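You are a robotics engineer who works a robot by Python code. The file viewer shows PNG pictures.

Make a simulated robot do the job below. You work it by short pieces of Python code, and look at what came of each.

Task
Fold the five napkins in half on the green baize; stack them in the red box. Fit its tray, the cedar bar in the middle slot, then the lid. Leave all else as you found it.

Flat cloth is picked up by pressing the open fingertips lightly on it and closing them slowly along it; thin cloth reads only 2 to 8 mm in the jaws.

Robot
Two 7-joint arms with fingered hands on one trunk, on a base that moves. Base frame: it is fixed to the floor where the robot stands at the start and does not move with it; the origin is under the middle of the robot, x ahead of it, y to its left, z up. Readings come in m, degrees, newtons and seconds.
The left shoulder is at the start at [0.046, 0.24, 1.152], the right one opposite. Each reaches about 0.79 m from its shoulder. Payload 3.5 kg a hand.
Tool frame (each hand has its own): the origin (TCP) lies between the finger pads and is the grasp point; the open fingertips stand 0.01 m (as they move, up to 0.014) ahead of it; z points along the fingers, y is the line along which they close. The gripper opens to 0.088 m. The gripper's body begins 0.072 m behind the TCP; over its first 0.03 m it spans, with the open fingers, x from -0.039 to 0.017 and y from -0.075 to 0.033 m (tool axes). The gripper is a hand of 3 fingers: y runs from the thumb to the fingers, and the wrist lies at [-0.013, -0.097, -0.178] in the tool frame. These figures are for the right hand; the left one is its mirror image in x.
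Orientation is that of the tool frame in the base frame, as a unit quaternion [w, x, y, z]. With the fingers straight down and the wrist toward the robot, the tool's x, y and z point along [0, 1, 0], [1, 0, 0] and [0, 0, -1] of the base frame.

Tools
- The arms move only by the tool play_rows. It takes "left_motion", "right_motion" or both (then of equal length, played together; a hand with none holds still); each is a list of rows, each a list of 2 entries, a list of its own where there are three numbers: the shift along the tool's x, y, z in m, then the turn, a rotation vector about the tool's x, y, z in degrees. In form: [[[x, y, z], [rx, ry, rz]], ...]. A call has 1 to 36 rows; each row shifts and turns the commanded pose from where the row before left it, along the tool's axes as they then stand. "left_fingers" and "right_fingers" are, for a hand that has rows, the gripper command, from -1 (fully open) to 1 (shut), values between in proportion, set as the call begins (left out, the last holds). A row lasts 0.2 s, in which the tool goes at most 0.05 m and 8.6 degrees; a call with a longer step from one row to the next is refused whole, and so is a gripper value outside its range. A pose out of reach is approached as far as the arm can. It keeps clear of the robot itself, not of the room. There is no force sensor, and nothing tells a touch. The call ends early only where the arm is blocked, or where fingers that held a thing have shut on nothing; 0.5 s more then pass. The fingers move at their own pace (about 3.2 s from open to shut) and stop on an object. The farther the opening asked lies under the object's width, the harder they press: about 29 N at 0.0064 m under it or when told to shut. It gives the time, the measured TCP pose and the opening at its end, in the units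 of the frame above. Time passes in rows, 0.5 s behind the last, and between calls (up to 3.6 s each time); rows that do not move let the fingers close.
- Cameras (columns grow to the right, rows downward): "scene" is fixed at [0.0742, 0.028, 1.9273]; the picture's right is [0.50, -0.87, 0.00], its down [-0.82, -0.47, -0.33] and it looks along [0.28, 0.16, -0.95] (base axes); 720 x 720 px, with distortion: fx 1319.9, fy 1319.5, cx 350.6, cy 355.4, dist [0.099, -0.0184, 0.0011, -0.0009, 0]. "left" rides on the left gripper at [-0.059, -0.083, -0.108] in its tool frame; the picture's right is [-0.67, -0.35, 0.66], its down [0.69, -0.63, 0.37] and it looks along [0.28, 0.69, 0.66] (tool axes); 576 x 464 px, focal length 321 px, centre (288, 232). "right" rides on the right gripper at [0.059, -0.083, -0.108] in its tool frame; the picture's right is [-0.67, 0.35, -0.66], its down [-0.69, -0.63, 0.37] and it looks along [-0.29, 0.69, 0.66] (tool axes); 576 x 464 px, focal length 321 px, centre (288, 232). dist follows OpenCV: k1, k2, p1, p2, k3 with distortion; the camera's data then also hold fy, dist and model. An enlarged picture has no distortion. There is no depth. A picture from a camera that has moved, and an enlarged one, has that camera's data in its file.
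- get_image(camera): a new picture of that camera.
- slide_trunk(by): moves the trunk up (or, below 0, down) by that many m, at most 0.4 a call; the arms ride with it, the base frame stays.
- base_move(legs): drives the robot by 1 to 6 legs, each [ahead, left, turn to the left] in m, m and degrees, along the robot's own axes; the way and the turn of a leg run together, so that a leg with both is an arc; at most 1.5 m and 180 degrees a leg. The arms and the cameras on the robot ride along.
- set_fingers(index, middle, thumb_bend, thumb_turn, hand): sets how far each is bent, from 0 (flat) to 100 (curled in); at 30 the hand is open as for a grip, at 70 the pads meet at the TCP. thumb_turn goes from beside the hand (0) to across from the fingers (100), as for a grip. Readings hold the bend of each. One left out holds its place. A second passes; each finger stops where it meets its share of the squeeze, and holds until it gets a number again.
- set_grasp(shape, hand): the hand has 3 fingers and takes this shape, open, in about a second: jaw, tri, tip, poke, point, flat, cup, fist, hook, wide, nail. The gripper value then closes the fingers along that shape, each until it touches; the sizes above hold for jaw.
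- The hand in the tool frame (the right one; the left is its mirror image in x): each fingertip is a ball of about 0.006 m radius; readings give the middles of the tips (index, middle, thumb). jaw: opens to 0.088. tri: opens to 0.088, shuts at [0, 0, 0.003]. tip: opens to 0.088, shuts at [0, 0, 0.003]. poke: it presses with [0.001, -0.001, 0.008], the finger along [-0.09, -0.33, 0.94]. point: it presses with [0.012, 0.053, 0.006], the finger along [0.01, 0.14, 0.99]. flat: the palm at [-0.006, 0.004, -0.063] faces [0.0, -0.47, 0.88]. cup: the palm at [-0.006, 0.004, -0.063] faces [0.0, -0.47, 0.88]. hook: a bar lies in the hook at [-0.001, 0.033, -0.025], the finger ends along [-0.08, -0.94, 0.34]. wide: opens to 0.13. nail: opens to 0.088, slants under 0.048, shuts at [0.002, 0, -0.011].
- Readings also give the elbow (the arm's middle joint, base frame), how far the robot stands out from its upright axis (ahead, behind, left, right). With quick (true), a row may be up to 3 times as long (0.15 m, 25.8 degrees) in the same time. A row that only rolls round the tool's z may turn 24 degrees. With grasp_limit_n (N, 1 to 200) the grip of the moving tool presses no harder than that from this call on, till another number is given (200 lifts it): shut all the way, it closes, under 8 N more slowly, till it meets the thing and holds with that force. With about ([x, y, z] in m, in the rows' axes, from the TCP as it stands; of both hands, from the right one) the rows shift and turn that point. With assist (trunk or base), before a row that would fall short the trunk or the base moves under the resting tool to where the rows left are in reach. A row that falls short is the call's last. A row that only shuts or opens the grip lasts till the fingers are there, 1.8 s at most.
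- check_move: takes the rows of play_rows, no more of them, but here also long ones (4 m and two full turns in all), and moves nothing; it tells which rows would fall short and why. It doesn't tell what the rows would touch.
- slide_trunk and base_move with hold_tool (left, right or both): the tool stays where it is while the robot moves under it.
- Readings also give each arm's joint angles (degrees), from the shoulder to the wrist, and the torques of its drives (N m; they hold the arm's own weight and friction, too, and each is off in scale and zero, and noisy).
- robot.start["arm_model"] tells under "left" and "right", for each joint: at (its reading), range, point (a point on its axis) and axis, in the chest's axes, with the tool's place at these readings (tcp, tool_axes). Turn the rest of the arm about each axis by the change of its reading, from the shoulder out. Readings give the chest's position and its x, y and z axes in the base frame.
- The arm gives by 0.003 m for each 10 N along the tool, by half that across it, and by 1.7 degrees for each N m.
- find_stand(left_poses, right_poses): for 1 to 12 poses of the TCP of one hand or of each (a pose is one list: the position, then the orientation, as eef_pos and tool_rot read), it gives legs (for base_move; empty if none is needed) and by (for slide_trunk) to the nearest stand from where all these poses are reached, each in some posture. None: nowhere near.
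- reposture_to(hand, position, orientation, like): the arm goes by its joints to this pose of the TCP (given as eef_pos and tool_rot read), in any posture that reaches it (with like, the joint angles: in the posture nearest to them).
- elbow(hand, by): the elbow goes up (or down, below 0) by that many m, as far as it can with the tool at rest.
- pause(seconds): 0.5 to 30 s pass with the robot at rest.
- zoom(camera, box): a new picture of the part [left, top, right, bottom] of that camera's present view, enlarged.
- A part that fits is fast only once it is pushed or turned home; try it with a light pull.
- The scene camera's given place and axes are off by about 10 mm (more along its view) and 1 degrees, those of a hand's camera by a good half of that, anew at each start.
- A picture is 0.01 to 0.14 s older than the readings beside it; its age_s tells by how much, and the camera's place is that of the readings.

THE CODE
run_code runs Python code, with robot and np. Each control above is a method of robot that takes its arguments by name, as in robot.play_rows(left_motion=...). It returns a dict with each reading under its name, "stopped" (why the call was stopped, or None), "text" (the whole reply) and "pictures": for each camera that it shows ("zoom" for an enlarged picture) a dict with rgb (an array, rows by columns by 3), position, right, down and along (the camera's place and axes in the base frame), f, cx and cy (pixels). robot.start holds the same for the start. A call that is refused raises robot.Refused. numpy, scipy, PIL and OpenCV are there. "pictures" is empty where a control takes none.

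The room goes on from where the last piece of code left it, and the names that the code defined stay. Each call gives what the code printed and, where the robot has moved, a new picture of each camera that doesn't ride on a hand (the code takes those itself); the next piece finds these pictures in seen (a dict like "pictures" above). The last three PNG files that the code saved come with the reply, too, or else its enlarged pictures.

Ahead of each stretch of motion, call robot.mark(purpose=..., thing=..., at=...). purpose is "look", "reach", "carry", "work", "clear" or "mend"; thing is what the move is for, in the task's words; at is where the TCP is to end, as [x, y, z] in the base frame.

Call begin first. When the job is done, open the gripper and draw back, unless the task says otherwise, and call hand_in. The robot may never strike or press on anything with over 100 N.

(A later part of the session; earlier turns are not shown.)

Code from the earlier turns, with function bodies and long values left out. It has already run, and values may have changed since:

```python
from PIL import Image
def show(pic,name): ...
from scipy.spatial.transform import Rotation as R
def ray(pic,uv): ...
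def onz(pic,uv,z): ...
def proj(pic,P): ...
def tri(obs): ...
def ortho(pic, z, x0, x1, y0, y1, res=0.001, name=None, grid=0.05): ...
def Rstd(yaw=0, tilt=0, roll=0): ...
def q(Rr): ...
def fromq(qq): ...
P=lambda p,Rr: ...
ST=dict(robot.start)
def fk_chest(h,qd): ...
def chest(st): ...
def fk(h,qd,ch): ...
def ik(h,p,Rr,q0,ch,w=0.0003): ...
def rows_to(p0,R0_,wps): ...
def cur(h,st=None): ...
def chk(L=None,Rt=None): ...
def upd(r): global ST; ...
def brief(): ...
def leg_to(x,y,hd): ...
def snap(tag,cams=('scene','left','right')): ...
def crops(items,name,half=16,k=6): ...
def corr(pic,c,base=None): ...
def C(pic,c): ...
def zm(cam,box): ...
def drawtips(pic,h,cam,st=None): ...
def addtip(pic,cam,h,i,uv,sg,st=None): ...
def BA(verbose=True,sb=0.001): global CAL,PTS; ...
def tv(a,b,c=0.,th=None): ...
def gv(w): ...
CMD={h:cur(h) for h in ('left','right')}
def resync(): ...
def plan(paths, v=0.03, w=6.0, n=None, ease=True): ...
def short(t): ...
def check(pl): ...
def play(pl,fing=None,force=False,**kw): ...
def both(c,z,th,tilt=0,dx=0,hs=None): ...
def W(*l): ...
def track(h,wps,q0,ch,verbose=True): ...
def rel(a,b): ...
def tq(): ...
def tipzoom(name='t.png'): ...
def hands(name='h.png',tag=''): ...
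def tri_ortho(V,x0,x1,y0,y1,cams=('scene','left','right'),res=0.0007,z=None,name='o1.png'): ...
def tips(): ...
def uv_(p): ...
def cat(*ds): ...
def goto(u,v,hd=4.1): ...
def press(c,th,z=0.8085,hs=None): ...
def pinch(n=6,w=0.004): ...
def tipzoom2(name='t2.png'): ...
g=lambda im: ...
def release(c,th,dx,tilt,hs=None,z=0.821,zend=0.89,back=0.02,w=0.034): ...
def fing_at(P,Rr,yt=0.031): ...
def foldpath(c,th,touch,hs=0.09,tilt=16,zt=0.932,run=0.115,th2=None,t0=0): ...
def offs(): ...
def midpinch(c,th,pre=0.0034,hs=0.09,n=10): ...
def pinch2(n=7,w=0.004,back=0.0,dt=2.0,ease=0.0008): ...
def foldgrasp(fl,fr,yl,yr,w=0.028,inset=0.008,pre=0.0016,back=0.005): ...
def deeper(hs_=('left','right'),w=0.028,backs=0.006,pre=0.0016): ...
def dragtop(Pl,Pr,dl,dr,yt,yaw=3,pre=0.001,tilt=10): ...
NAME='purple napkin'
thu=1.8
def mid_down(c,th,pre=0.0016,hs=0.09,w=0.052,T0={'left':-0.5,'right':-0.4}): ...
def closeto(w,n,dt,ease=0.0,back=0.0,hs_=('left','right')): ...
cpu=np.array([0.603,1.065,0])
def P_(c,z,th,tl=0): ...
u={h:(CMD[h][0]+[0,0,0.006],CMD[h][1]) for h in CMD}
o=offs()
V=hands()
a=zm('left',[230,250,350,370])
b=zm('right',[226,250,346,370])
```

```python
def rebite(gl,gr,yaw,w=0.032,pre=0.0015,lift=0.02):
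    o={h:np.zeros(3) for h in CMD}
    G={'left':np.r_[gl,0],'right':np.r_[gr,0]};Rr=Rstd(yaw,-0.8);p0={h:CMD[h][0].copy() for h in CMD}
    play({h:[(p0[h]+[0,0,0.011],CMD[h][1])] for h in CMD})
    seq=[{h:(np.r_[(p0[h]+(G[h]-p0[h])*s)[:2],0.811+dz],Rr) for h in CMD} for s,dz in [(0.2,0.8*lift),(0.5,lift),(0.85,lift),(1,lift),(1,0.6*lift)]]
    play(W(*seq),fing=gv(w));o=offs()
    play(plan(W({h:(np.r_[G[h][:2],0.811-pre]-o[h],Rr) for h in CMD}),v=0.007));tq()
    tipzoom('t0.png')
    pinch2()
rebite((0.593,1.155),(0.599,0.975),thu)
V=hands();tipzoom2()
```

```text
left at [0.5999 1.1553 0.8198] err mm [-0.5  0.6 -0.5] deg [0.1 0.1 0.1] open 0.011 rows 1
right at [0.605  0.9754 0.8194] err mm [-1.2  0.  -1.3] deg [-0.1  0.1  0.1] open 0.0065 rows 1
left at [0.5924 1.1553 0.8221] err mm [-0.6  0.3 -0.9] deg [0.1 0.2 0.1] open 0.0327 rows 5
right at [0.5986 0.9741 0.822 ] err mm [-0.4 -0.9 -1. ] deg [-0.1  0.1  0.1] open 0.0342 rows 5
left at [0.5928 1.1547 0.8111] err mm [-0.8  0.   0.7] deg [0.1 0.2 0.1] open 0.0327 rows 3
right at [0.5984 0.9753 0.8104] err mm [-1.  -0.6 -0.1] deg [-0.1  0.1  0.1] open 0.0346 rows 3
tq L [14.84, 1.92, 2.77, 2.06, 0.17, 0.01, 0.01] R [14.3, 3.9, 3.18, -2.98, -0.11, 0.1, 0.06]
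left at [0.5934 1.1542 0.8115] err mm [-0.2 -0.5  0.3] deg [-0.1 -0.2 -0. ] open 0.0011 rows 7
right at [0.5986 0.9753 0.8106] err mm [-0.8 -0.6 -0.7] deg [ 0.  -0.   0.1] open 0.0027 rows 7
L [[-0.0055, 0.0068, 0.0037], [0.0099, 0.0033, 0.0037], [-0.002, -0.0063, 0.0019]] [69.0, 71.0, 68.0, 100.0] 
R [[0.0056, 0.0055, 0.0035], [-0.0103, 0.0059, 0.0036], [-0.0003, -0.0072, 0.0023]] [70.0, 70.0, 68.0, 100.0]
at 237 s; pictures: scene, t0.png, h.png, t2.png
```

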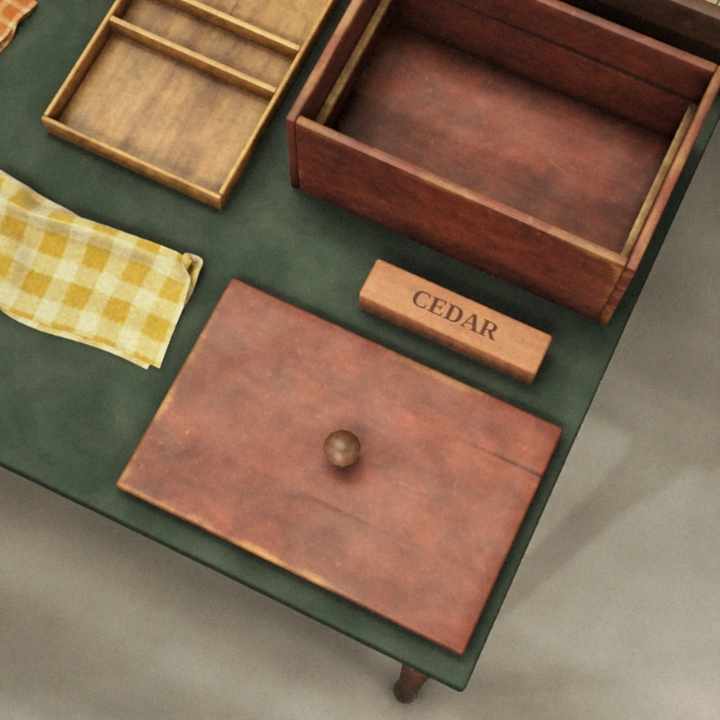

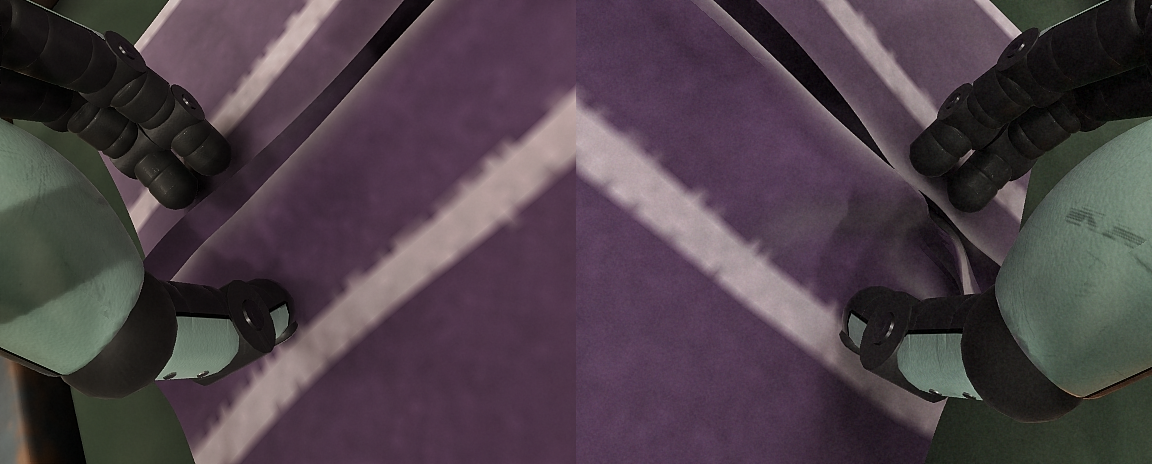

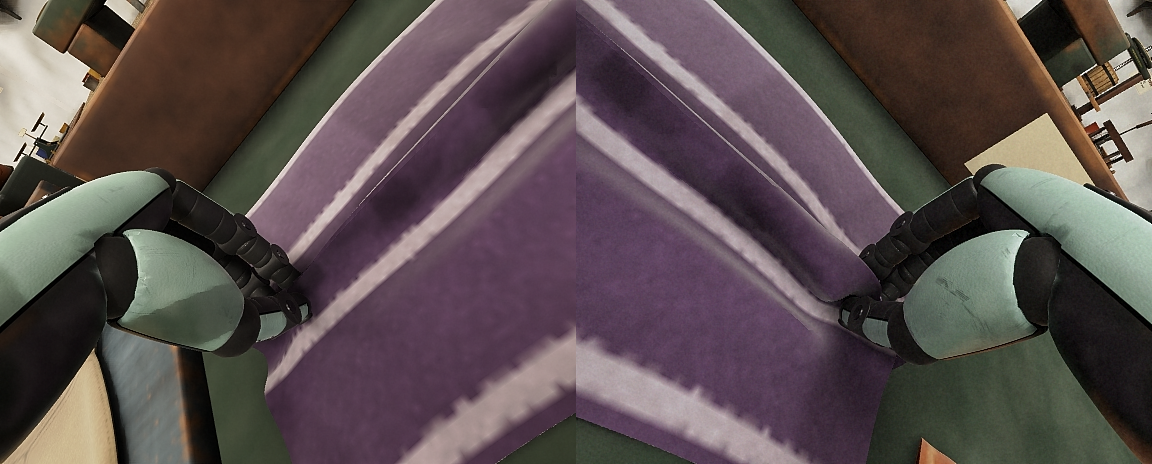

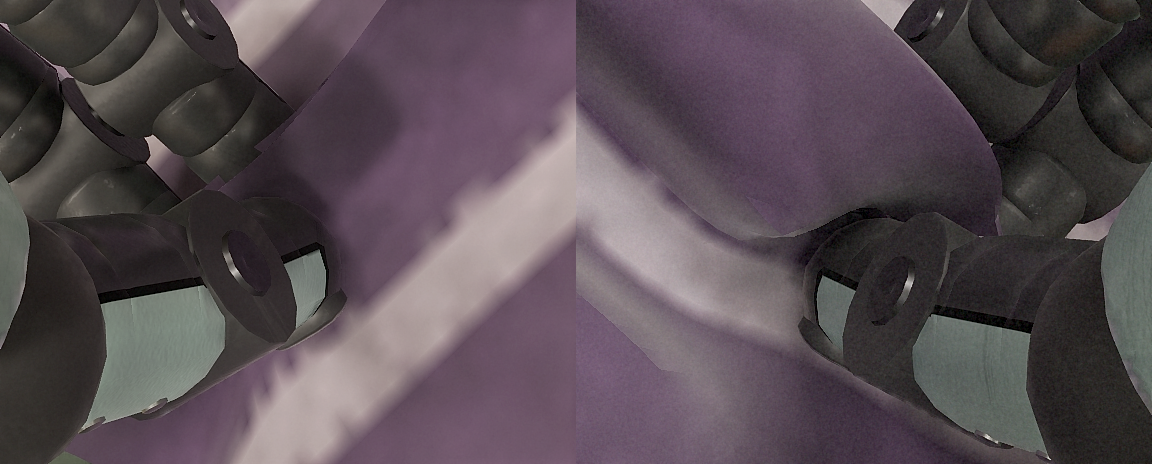

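```python
c8=np.array([0.596,1.065,0])
play(plan(W(both(c8,0.845,thu,0,-0.003),both(c8,0.89,2.5,0,-0.025,0.091)),v=0.015));tips()
V=hands();tipzoom2()
```

```text
left at [0.5665 1.1551 0.8891] err mm [-0.6  0.3 -0.9] deg [-0.2 -0.1 -0.2] open 0.0008 rows 7
right at [0.5741 0.9727 0.8878] err mm [-0.9 -0.3 -2.2] deg [-0.2 -0.3  0.1] open 0.0004 rows 7
L [[-0.0054, 0.0058, 0.0036], [0.0088, 0.0017, 0.0033], [-0.001, -0.0083, 0.0018]] [70.0, 71.0, 68.0, 100.0] 
R [[0.0056, 0.0055, 0.0035], [-0.01, 0.0061, 0.0043], [0.0009, -0.0068, 0.0028]] [70.0, 70.0, 70.0, 100.0]
at 239 s; pictures: scene, h.png, t2.png
```

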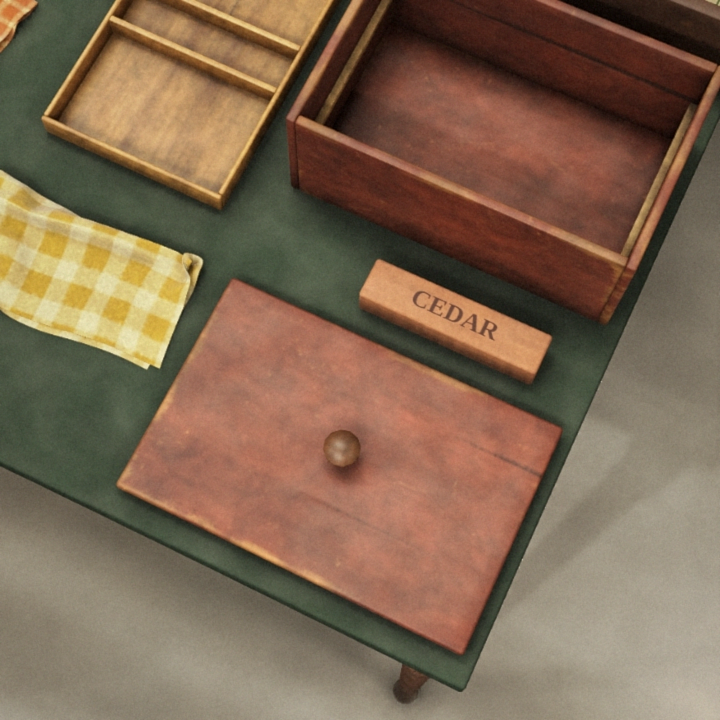

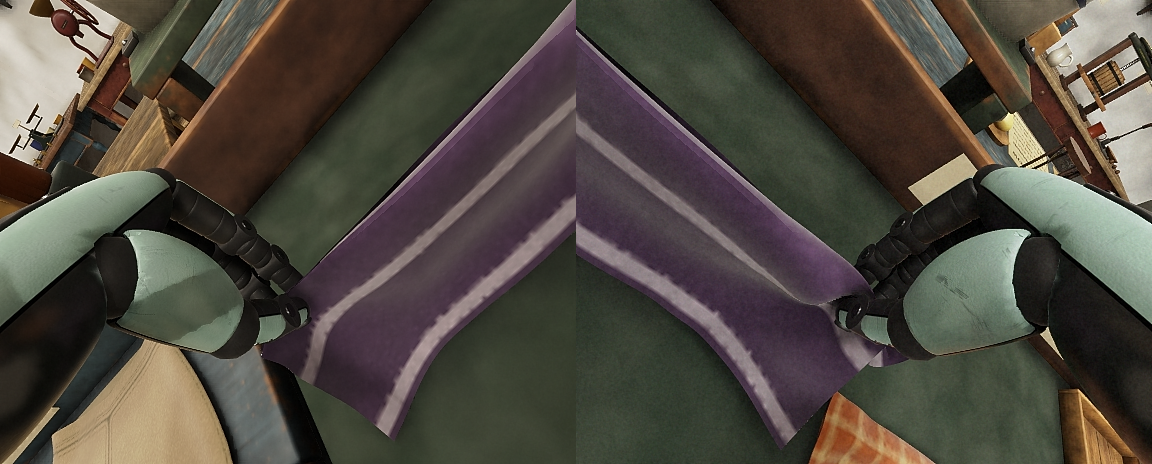

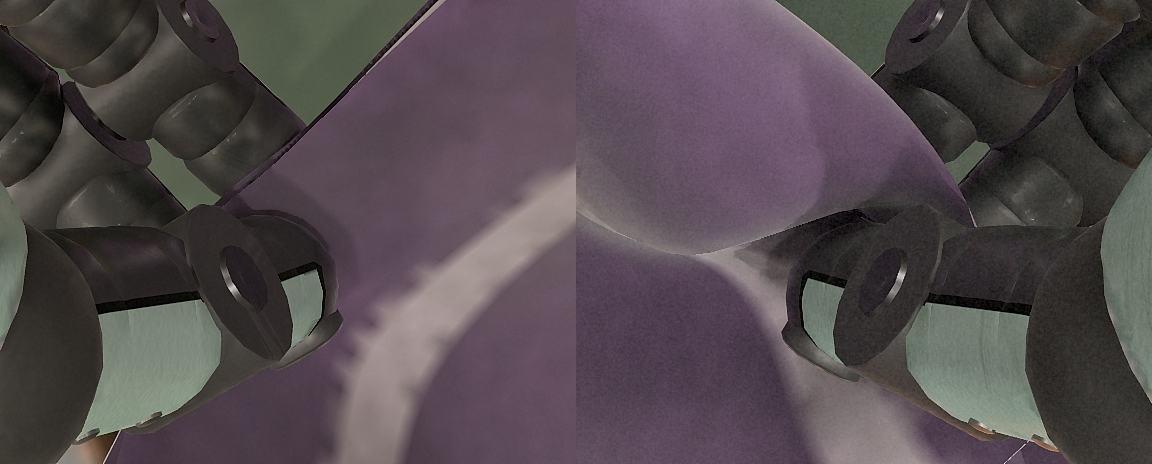

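```python
c9=np.array([0.468,1.064,0]);h9=0.092
up=W(both(c9,0.93,3,0,0.06,h9),both(c9,0.945,3.8,0,0,h9))
lay=W(both(c9,0.915,3.8,2,0.012,h9),both(c9,0.88,3.8,6,0.042,h9),both(c9,0.848,3.8,11,0.08,h9),both(c9,0.822,3.8,15,0.112,h9))
print(check(cat(up,lay)))
play(plan(up,v=0.02));V=hands('h0.png')
play(plan(lay,v=0.018,w=4));V=hands('h1.png')
robot.mark(purpose='clear',thing=NAME,at=[0.50,1.16,0.89])
release(c9,3.8,0.112,15,hs=h9,z=0.822,back=0.07,w=0.036)
V26=hands();tri_ortho(V26,0.42,0.66,0.90,1.22,cams=('left','right'),res=0.0006)
```

```text
right hand would fall short: row 6 (row 6: the arm is stretched; short by 0.005 m and 0.0 degrees; the last pose is in reach with the trunk moved by -0.1 m; with assist the robot looks for a place from which the rows are in reach)
left at [0.4608 1.1563 0.9441] err mm [-1.1  0.5 -0.9] deg [-0.2 -0.   0. ] open 0.0008 rows 8
right at [0.4729 0.9725 0.9435] err mm [-1.2  0.3 -1.5] deg [ 0.   0.  -0.2] open 0.0004 rows 8
Traceback (most recent call last):
  File "code96", line 6, in <module>
    play(plan(lay,v=0.018,w=4));V=hands('h1.png')
    ~~~~^^^^^^^^^^^^^^^^^^^^^^^
  File "code11", line 36, in play
    if 'every row is in reach' not in t: raise RuntimeError(t)
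                                         ^^^^^^^^^^^^^^^^^^^^^
RuntimeError: right hand would fall short: row 11 (row 11: the arm is stretched; short by 0.005 m and 0.0 degrees; the last pose is in reach with the trunk moved by -0.1 m; with assist the robot looks for a place from which the rows are in reach)
at 241 s; pictures: scene, h0.png
```

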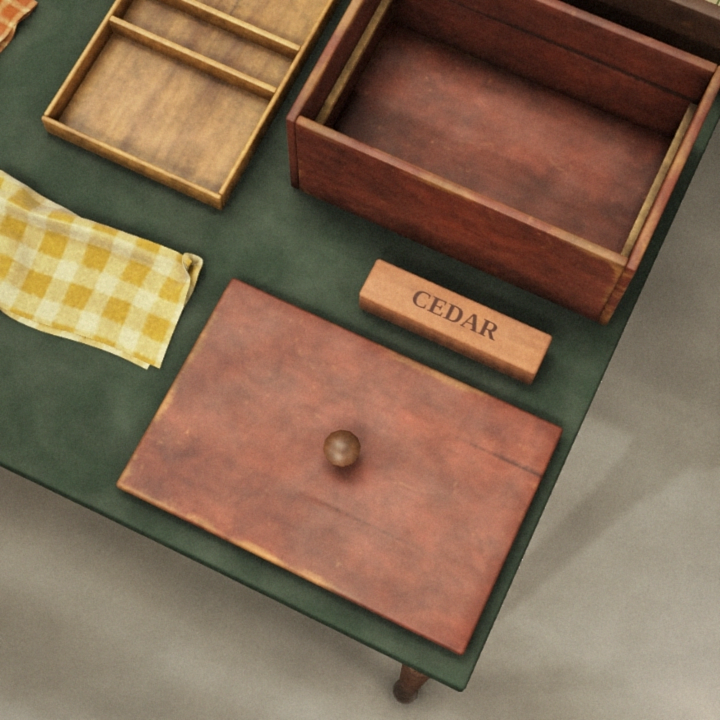

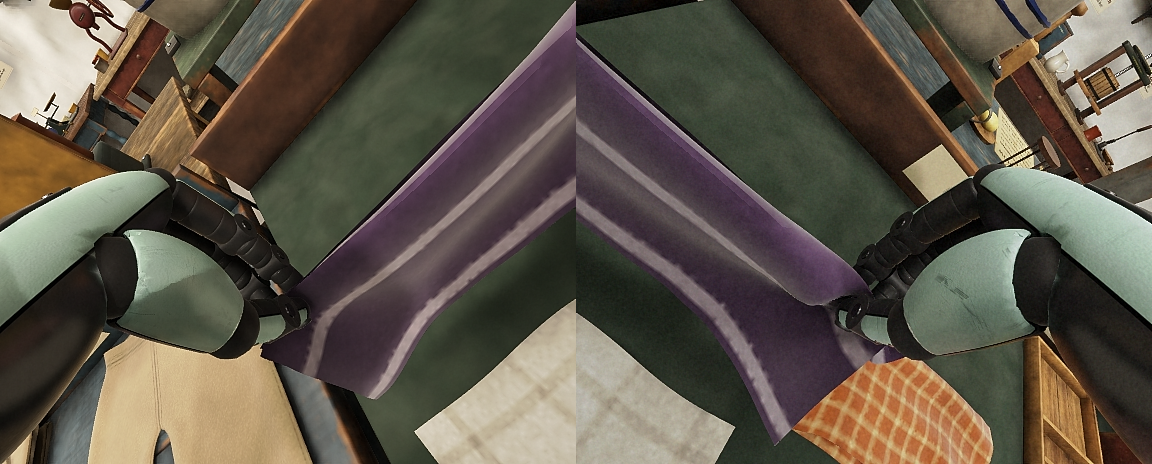

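```python
robot.mark(purpose='work',thing=NAME,at=[0.57,1.163,0.822])
lay=W(both(c9,0.912,3.8,2,0.008,h9),both(c9,0.878,3.8,5,0.036,h9),both(c9,0.847,3.8,8,0.074,h9),both(c9,0.822,3.8,11,0.108,h9))
play(plan(lay,v=0.018,w=4));V=hands('h1.png')
robot.mark(purpose='clear',thing=NAME,at=[0.50,1.16,0.89])
release(c9,3.8,0.108,11,hs=h9,z=0.822,back=0.07,w=0.036)
V26=hands();tri_ortho(V26,0.42,0.66,0.90,1.22,cams=('left','right'),res=0.0006)
```

```text
left at [0.5688 1.1629 0.8207] err mm [-0.9 -0.1 -1.3] deg [-0.1 -0.1 -0.1] open 0.0008 rows 11
right at [0.5817 0.9791 0.82  ] err mm [-0.2 -0.3 -2. ] deg [-0.1  0.   0. ] open 0.0004 rows 11
left at [0.4992 1.1587 0.8886] err mm [-0.6  0.4 -1.4] deg [-0.1  0.2 -0.1] open 0.0353 rows 13
right at [0.5119 0.9744 0.8883] err mm [-0.1 -0.3 -1.7] deg [-0.2  0.1 -0.1] open 0.0346 rows 13
at 249 s; pictures: scene, h1.png, h.png, o1.png
```

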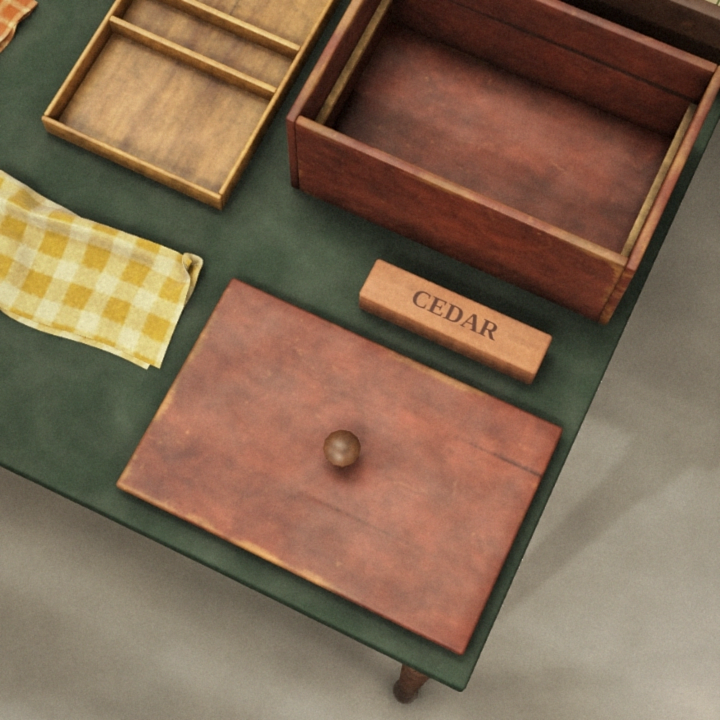

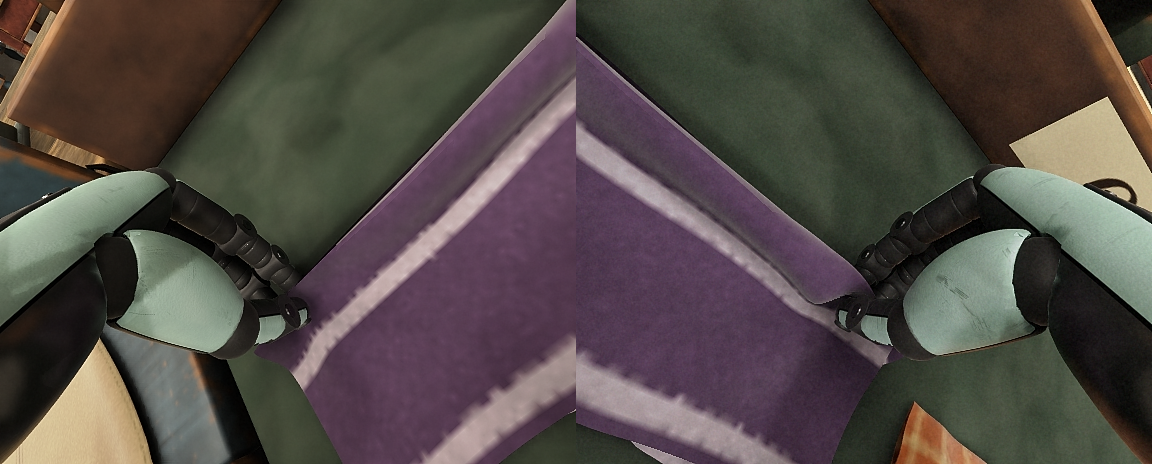

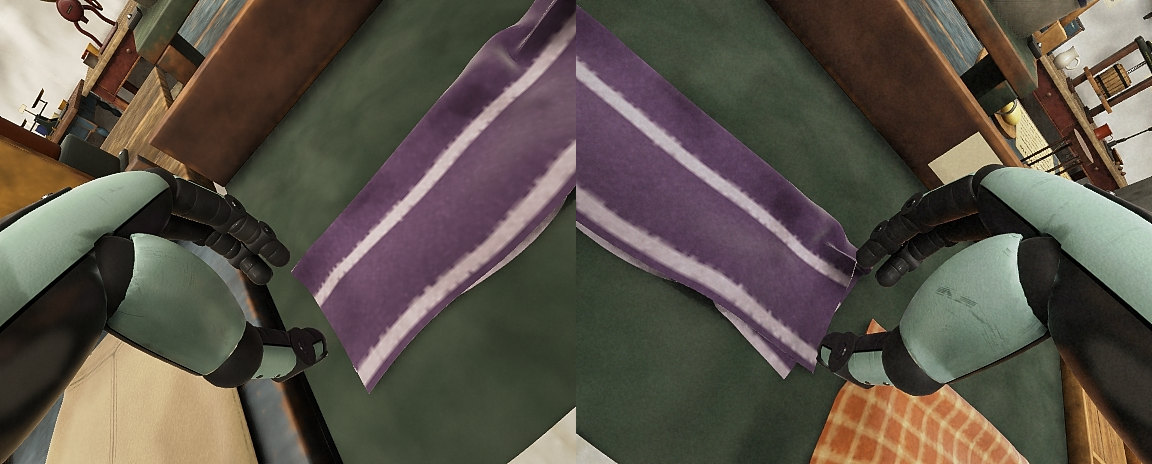

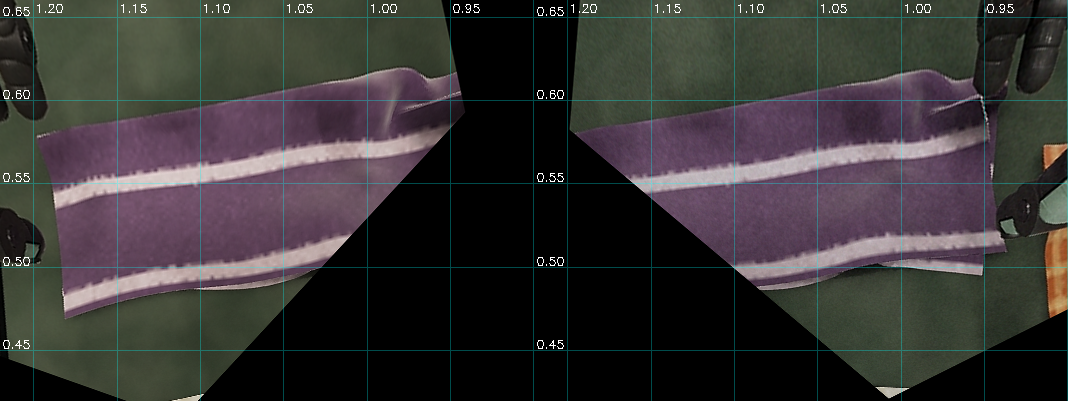

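```python
NAME='white napkin'
cw=np.array([0.302,1.0485,0]);thw=4.2
robot.mark(purpose='reach',thing=NAME,at=[0.295,1.138,0.811])
play(plan(W(both(cw,0.885,thw,0,0.08),both(cw,0.85,thw,0,0.003)),v=0.035),fing=gv(0.052))
V27=hands('h0.png');tri_ortho(V27,0.16,0.46,0.88,1.22,cams=('left','right'),res=0.0006,z=0.802,name='o2.png')
```

```text
left at [0.298  1.1391 0.8485] err mm [-0.4  0.6 -1.5] deg [-0.2  0.1 -0.1] open 0.0502 rows 7
right at [0.311  0.9591 0.848 ] err mm [-0.6  0.1 -2. ] deg [-0.2 -0.1  0.1] open 0.0505 rows 7
at 251 s; pictures: scene, h0.png, o2.png
```

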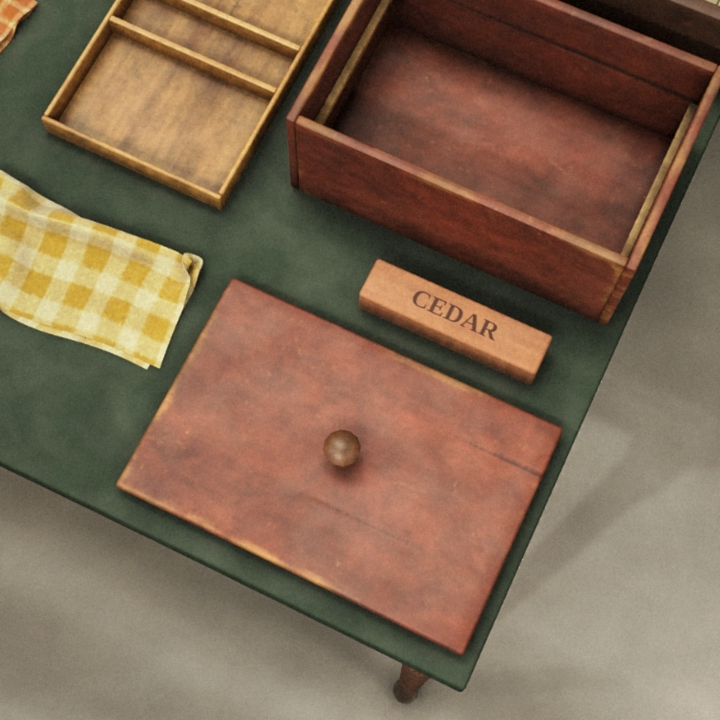

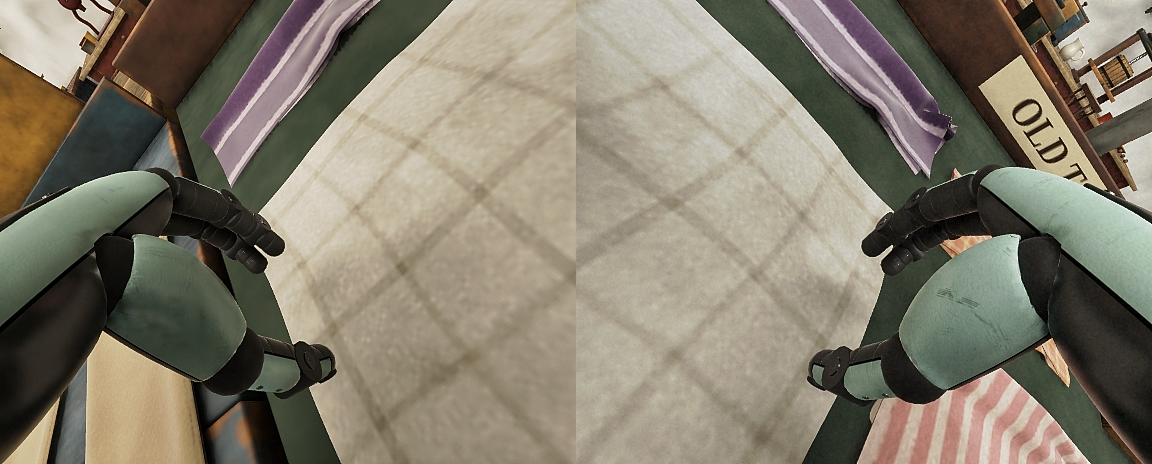

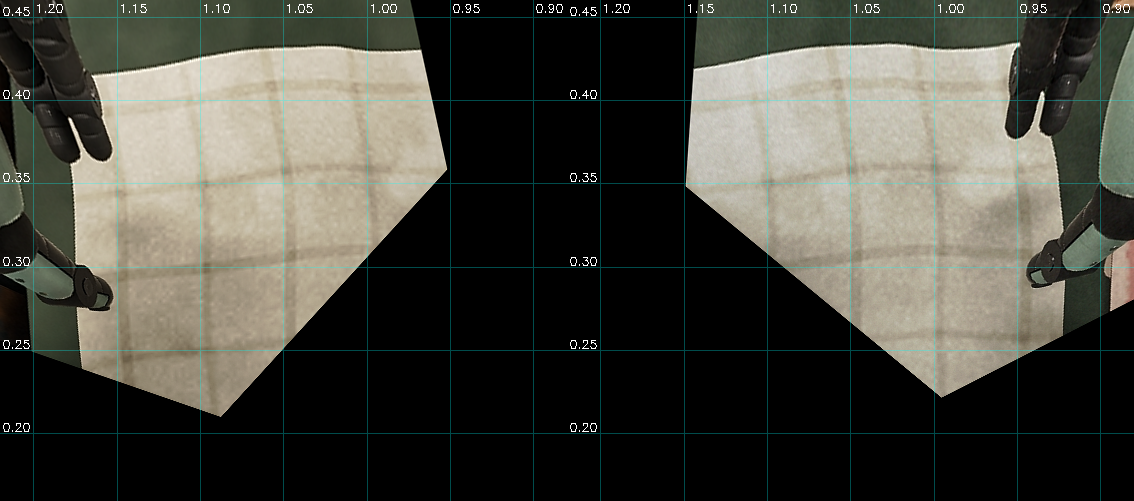

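```python
cw=np.array([0.303,1.0485,0]);o=offs()
G={h:(P_(cw,0.8108-0.0034,thw)[h][0]-o[h],Rstd(thw,0)) for h in CMD}
play(plan(W({h:(G[h][0]+[0,0,0.014],G[h][1]) for h in G},G),v=0.012));tq()
robot.mark(purpose='work',thing=NAME,at=[0.296,1.138,0.811])
closeto(0.028,5,0.6,ease=0.0004);tq()
V=hands();tipzoom();tri_ortho(V,0.2,0.46,0.88,1.22,cams=('left','right'),res=0.0006,z=0.802)
```

```text
left at [0.2965 1.1382 0.8103] err mm [-0.3  0.6  1.4] deg [-0.1 -0.2 -0.1] open 0.0502 rows 4
right at [0.3098 0.9586 0.8108] err mm [-0.4 -0.   1.4] deg [-0.1 -0.3  0. ] open 0.0509 rows 4
tq L [4.64, 2.32, 1.32, 1.51, 0.27, 0.02, 0.04] R [8.7, 3.11, 2.24, 0.76, 0.46, -0.23, -0.03]
STOPPED stopped in row 5 (right hand): the held thing left the tool; the commanded pose is now the measured one
left at [0.2973 1.1381 0.8093] err mm [0.5 0.5 0. ] deg [ 0.1 -0.1 -0.1] open 0.0137 rows 5
right at [0.3106 0.9594 0.8115] err mm [0.4 0.8 1.7] deg [0.1 0.  0. ] open 0.0334 rows 5
stopped in row 5 (right hand): the held thing left the tool; the commanded pose is now the measured one
L [[-0.0046, 0.0088, 0.0019], [0.0092, 0.0118, 0.0024], [-0.0007, -0.0056, 0.0012]] [70.0, 66.0, 65.0, 100.0] 
R [[0.0048, 0.0259, 0.0033], [-0.0092, 0.021, 0.0031], [-0.0003, -0.0263, 0.0035]] [51.0, 56.0, 54.0, 100.0]
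tq L [5.4, 2.35, 2.7, 3.45, -0.01, -0.21, 0.07] R [9.62, 2.87, 2.83, 0.33, 0.01, 0.01, 0.09]
at 254 s; pictures: scene, h.png, t.png, o1.png
```

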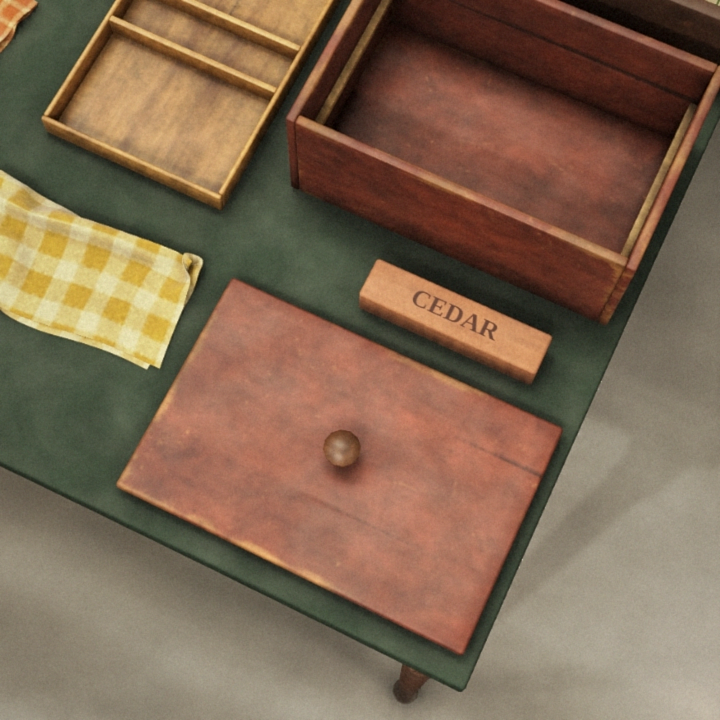

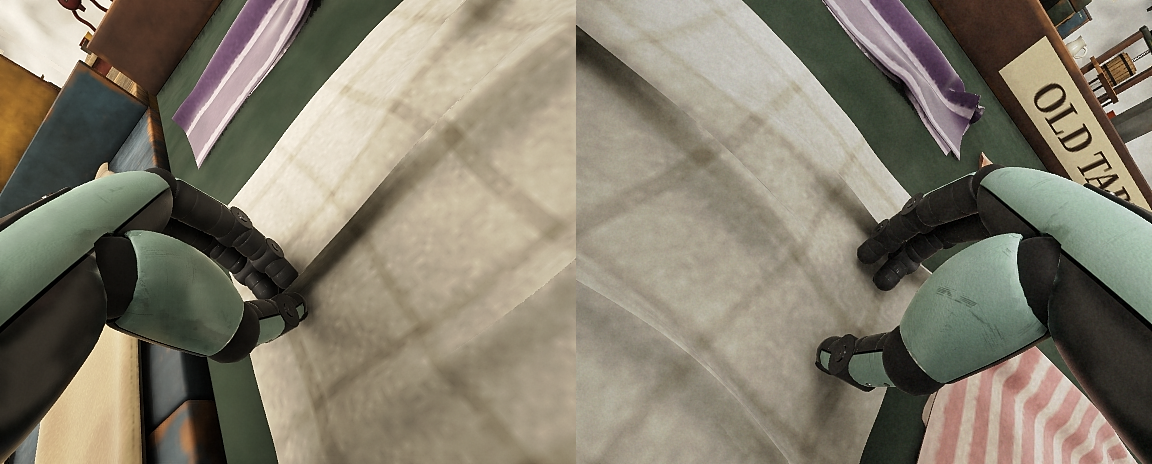

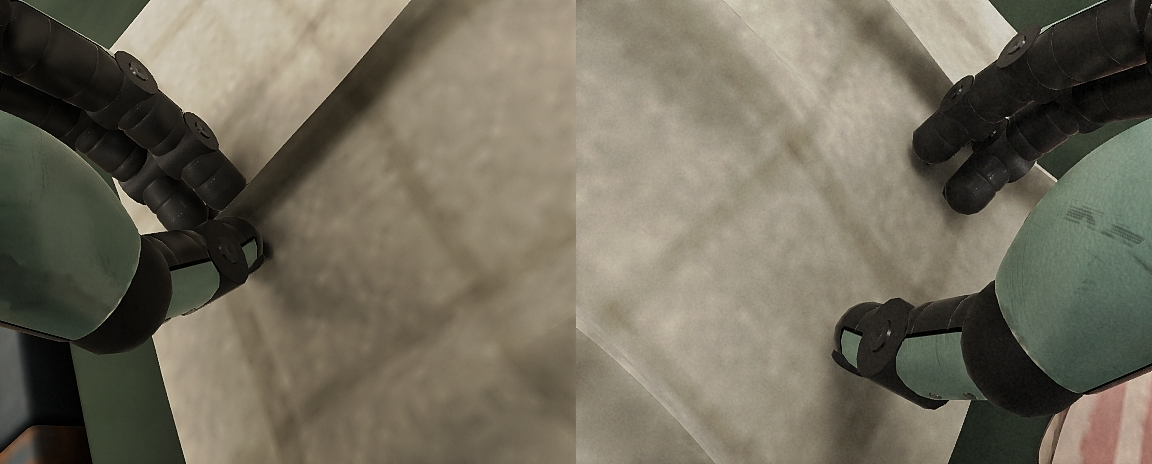

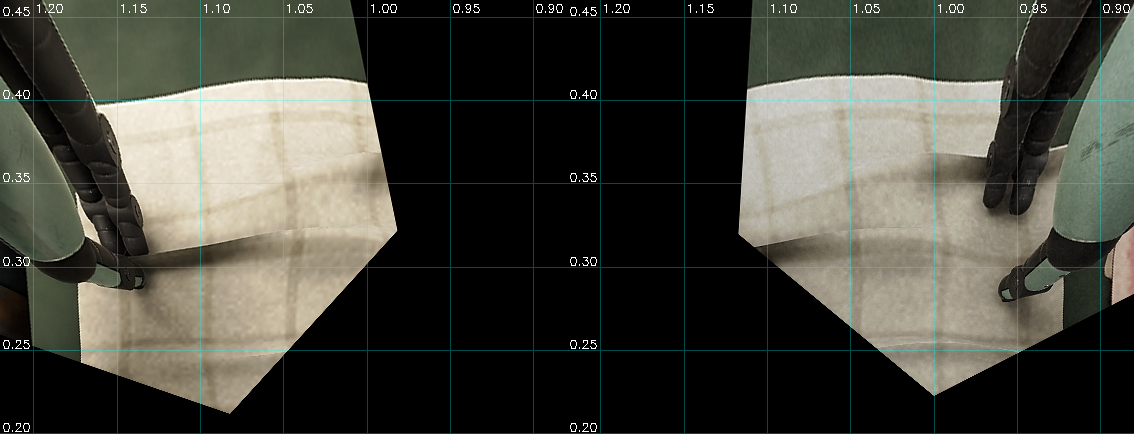

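```python
pL=CMD['left'][0]*[1,1,0]+[0,0,0.8095];pR=CMD['right'][0]*[1,1,0]+[-0.003,0,0.8083]
n=8
pl={'left':[(pL+[0,0,0.0001*min(i,5)],Rstd(thw,-0.6-0.4*min(i,5))) for i in range(n)],'right':[(pR+[0,0,0.0002*min(i,5)],Rstd(thw,-0.3-0.2*min(i,5))) for i in range(n)]}
try: play(pl,fing=gv(0.004))
except RuntimeError as e: print(e)
tips();V=hands();tipzoom2();tri_ortho(V,0.2,0.46,0.88,1.22,cams=('left','right'),res=0.0006,z=0.802)
```

```text
left at [0.2967 1.1373 0.8104] err mm [-0.6 -0.8  0.4] deg [ 0.2  0.2 -0.1] open 0.0042 rows 8
right at [0.3062 0.9589 0.8114] err mm [-1.4 -0.5  2.1] deg [0.  0.4 0.1] open 0.0274 rows 8
L [[-0.0042, 0.0078, 0.0035], [0.0095, 0.0064, 0.0038], [0.0015, -0.0032, 0.0014]] [68.0, 69.0, 73.0, 100.0] 
R [[0.0054, 0.0197, 0.0025], [-0.0087, 0.0203, 0.003], [0.0004, -0.0219, 0.0026]] [57.0, 57.0, 58.0, 100.0]
at 257 s; pictures: scene, h.png, t2.png, o1.png
```

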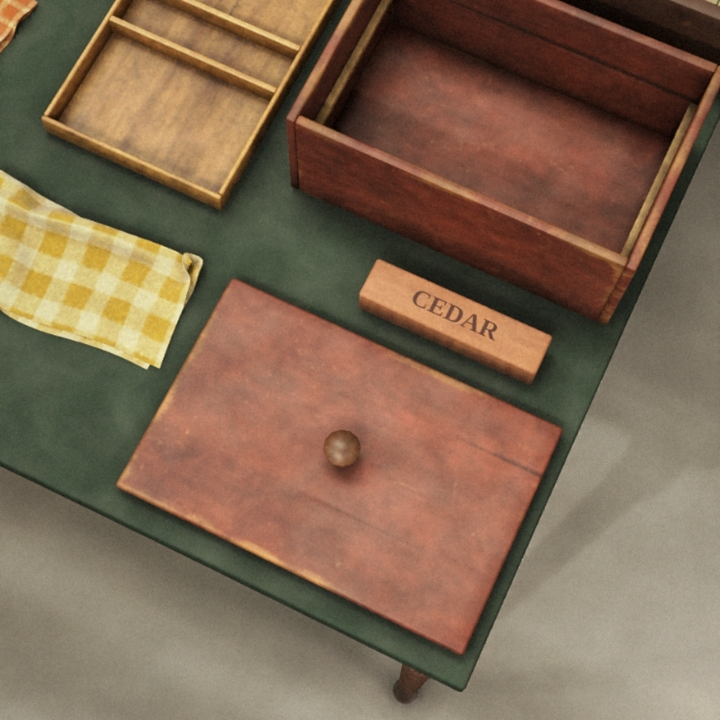

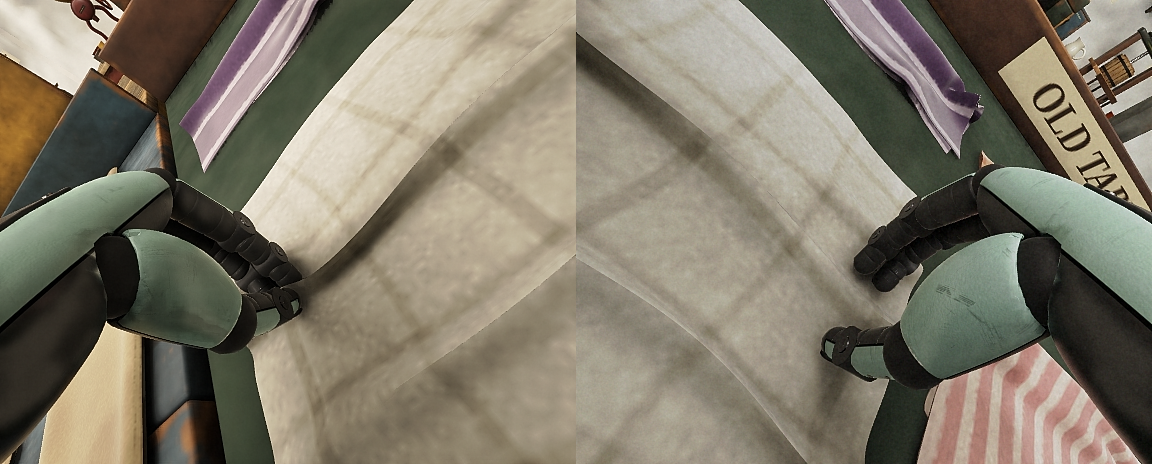

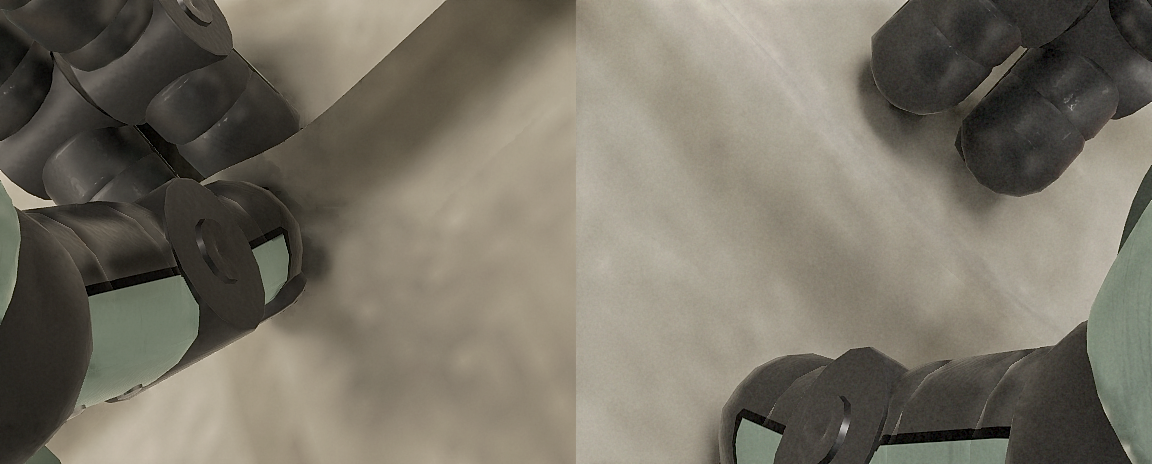

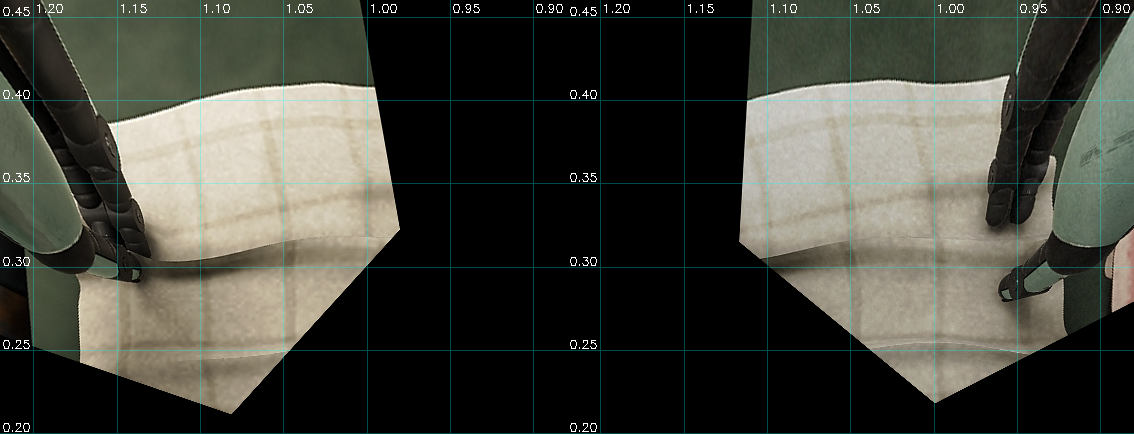

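```python
p,Rr=CMD['right']
try: play({'right':[(p+[0,0,0.0003*min(i+1,4)],Rr) for i in range(6)]},fing=gv(0.004))
except RuntimeError as e: print(e)
tips();V=hands();tipzoom2();tri_ortho(V,0.2,0.46,0.88,1.22,cams=('left','right'),res=0.0006,z=0.802)
```

```text
right at [0.3071 0.959  0.8111] err mm [-0.5 -0.4  0.6] deg [0.1 0.2 0. ] open 0.0274 rows 6
L [[-0.0053, 0.0076, 0.0019], [0.0091, 0.0083, 0.0028], [0.0006, -0.0048, 0.0017]] [69.0, 68.0, 71.0, 100.0] 
R [[0.0054, 0.0197, 0.0025], [-0.0087, 0.0203, 0.003], [0.0002, -0.0183, 0.002]] [57.0, 57.0, 58.0, 100.0]
at 259 s; pictures: scene, h.png, t2.png, o1.png
```

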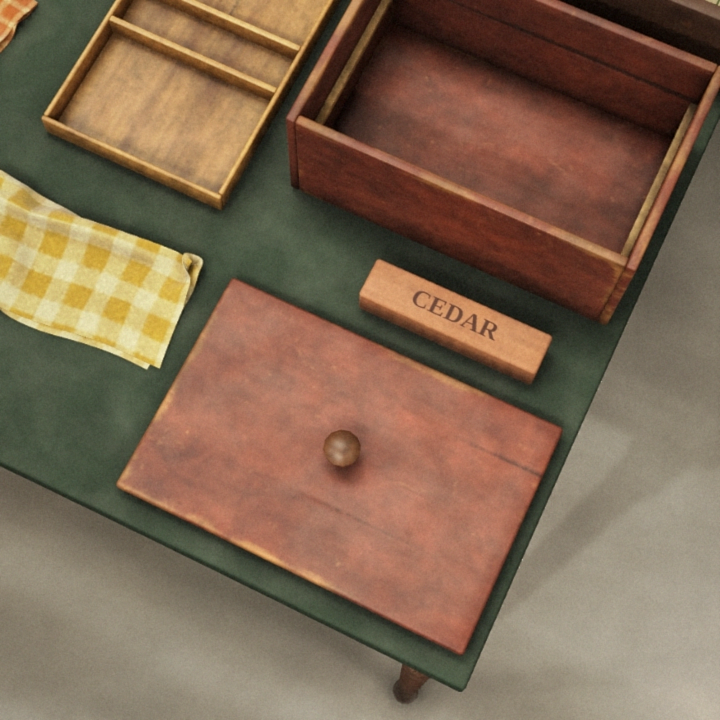

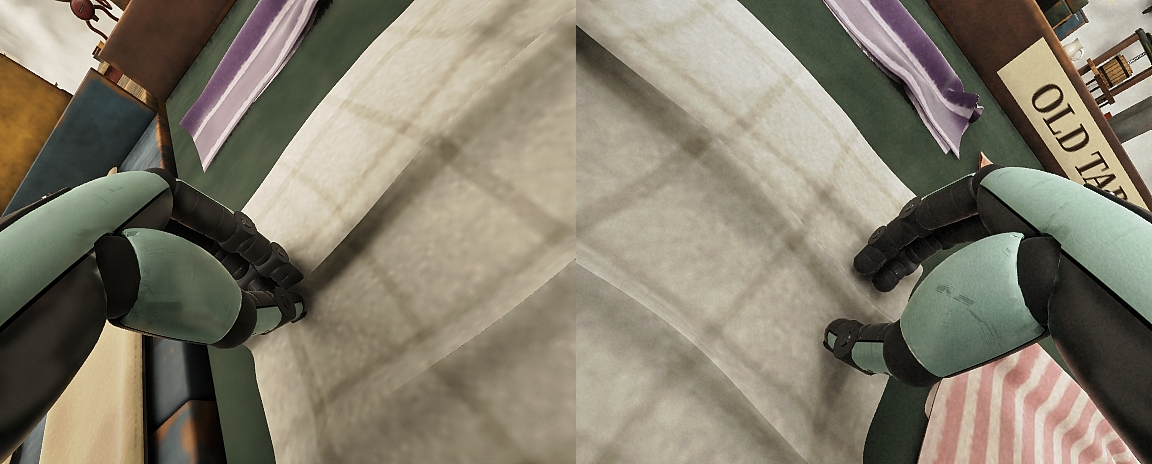

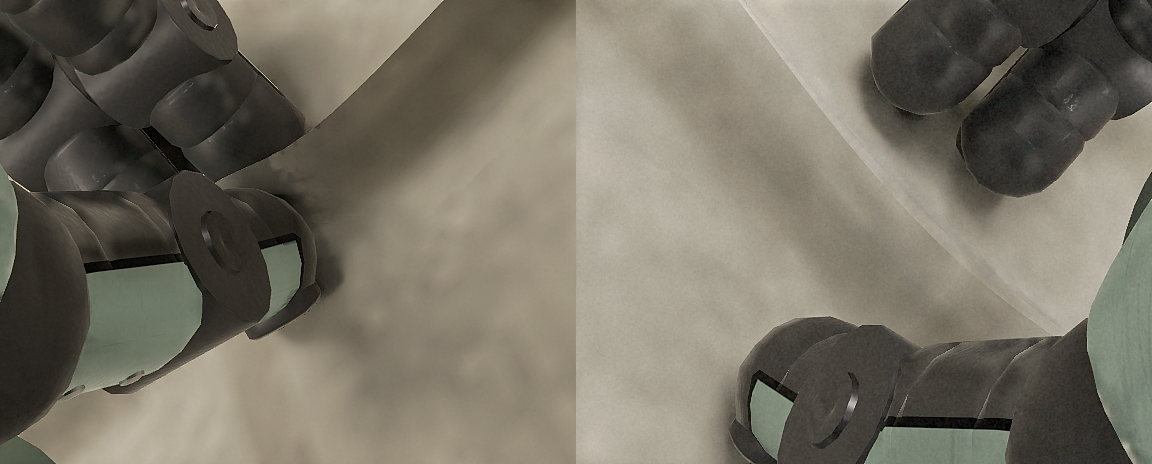

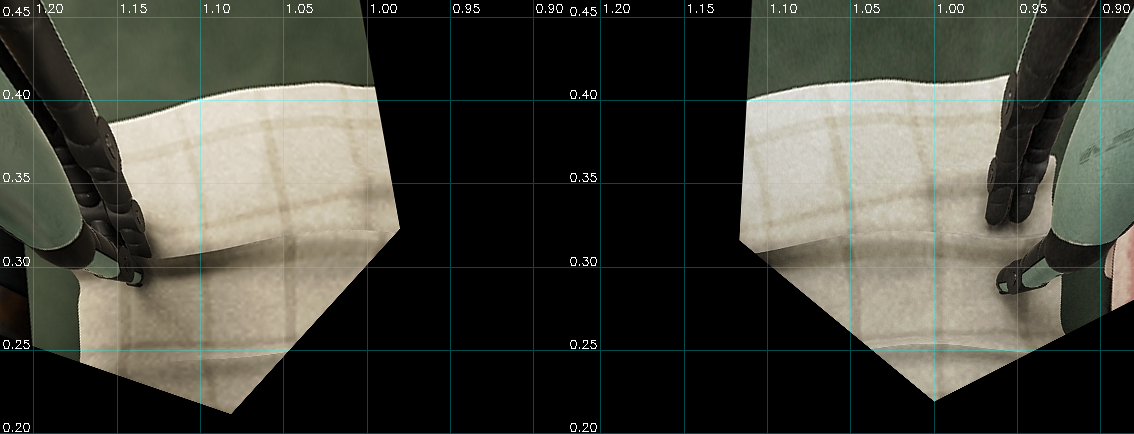

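```python
print({k:(v if k not in ('pictures','text','arm_model') else None) for k,v in ST.items()})
tipzoom2()
```

```text
{'stopped': None, 'text': None, 'clock': 258.7, 'left_eef_pos': [0.2969, 1.1377, 0.8106], 'left_tool_rot': [0.013, 0.681, 0.732, 0.017], 'left_opening': 0.0011, 'left_shape': 'jaw', 'left_bend': [69.0, 68.0, 71.0, 100.0], 'left_fingertips': [[-0.0053, 0.0076, 0.0019], [0.0091, 0.0083, 0.0028], [0.0006, -0.0048, 0.0017]], 'left_joint angles': [18.0, 35.8, -39.4, 132.7, 37.8, -110.3, 90.8], 'left_joint torques': [5.25, 2.26, 2.74, 2.98, 0.11, -0.15, 0.04], 'left_elbow': [0.03, 1.365, 0.903], 'right_eef_pos': [0.3071, 0.959, 0.8111], 'right_tool_rot': [0.006, 0.681, 0.733, 0.008], 'right_opening': 0.0274, 'right_shape': 'jaw', 'right_bend': [57.0, 57.0, 58.0, 100.0], 'right_fingertips': [[0.0054, 0.0197, 0.0025], [-0.0087, 0.0203, 0.003], [0.0002, -0.0183, 0.002]], 'right_joint angles': [114.2, 16.5, -128.8, 121.1, -162.6, 76.7, -49.5], 'right_joint torques': [9.61, 3.32, 2.22, -0.2, -0.16, 0.16, 0.12], 'right_elbow': [0.295, 0.811, 1.23], 'trunk travel left (down, up)': [-0.231, 0.223], 'robot x, y, heading': [-0.0774, 0.9628, 3.8], 'stands out': [0.44, 0.24, 0.47, 0.3], 'chest position': [-0.0665, 0.9635, 1.1542], 'chest axes': [[0.9888, 0.0652, -0.1344], [-0.0659, 0.9978, -0.0008], [0.1341, 0.0096, 0.9909]], 'pictures': None, 'arm_model': None, "left joints allow a turn about the tool's z of": [310.0, -60.0], "right joints allow a turn about the tool's z of": [300.0, 0.0], 'stopped in row 4 (left hand)': 'the held thing left the tool; the commanded pose is now the measured one', 'stopped in row 4 (right hand)': 'the held thing left the tool; the commanded pose is now the measured one', 'stopped in row 5 (right hand)': 'the held thing left the tool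; the commanded pose is now the measured one'}
at 259 s; pictures: t2.png
```

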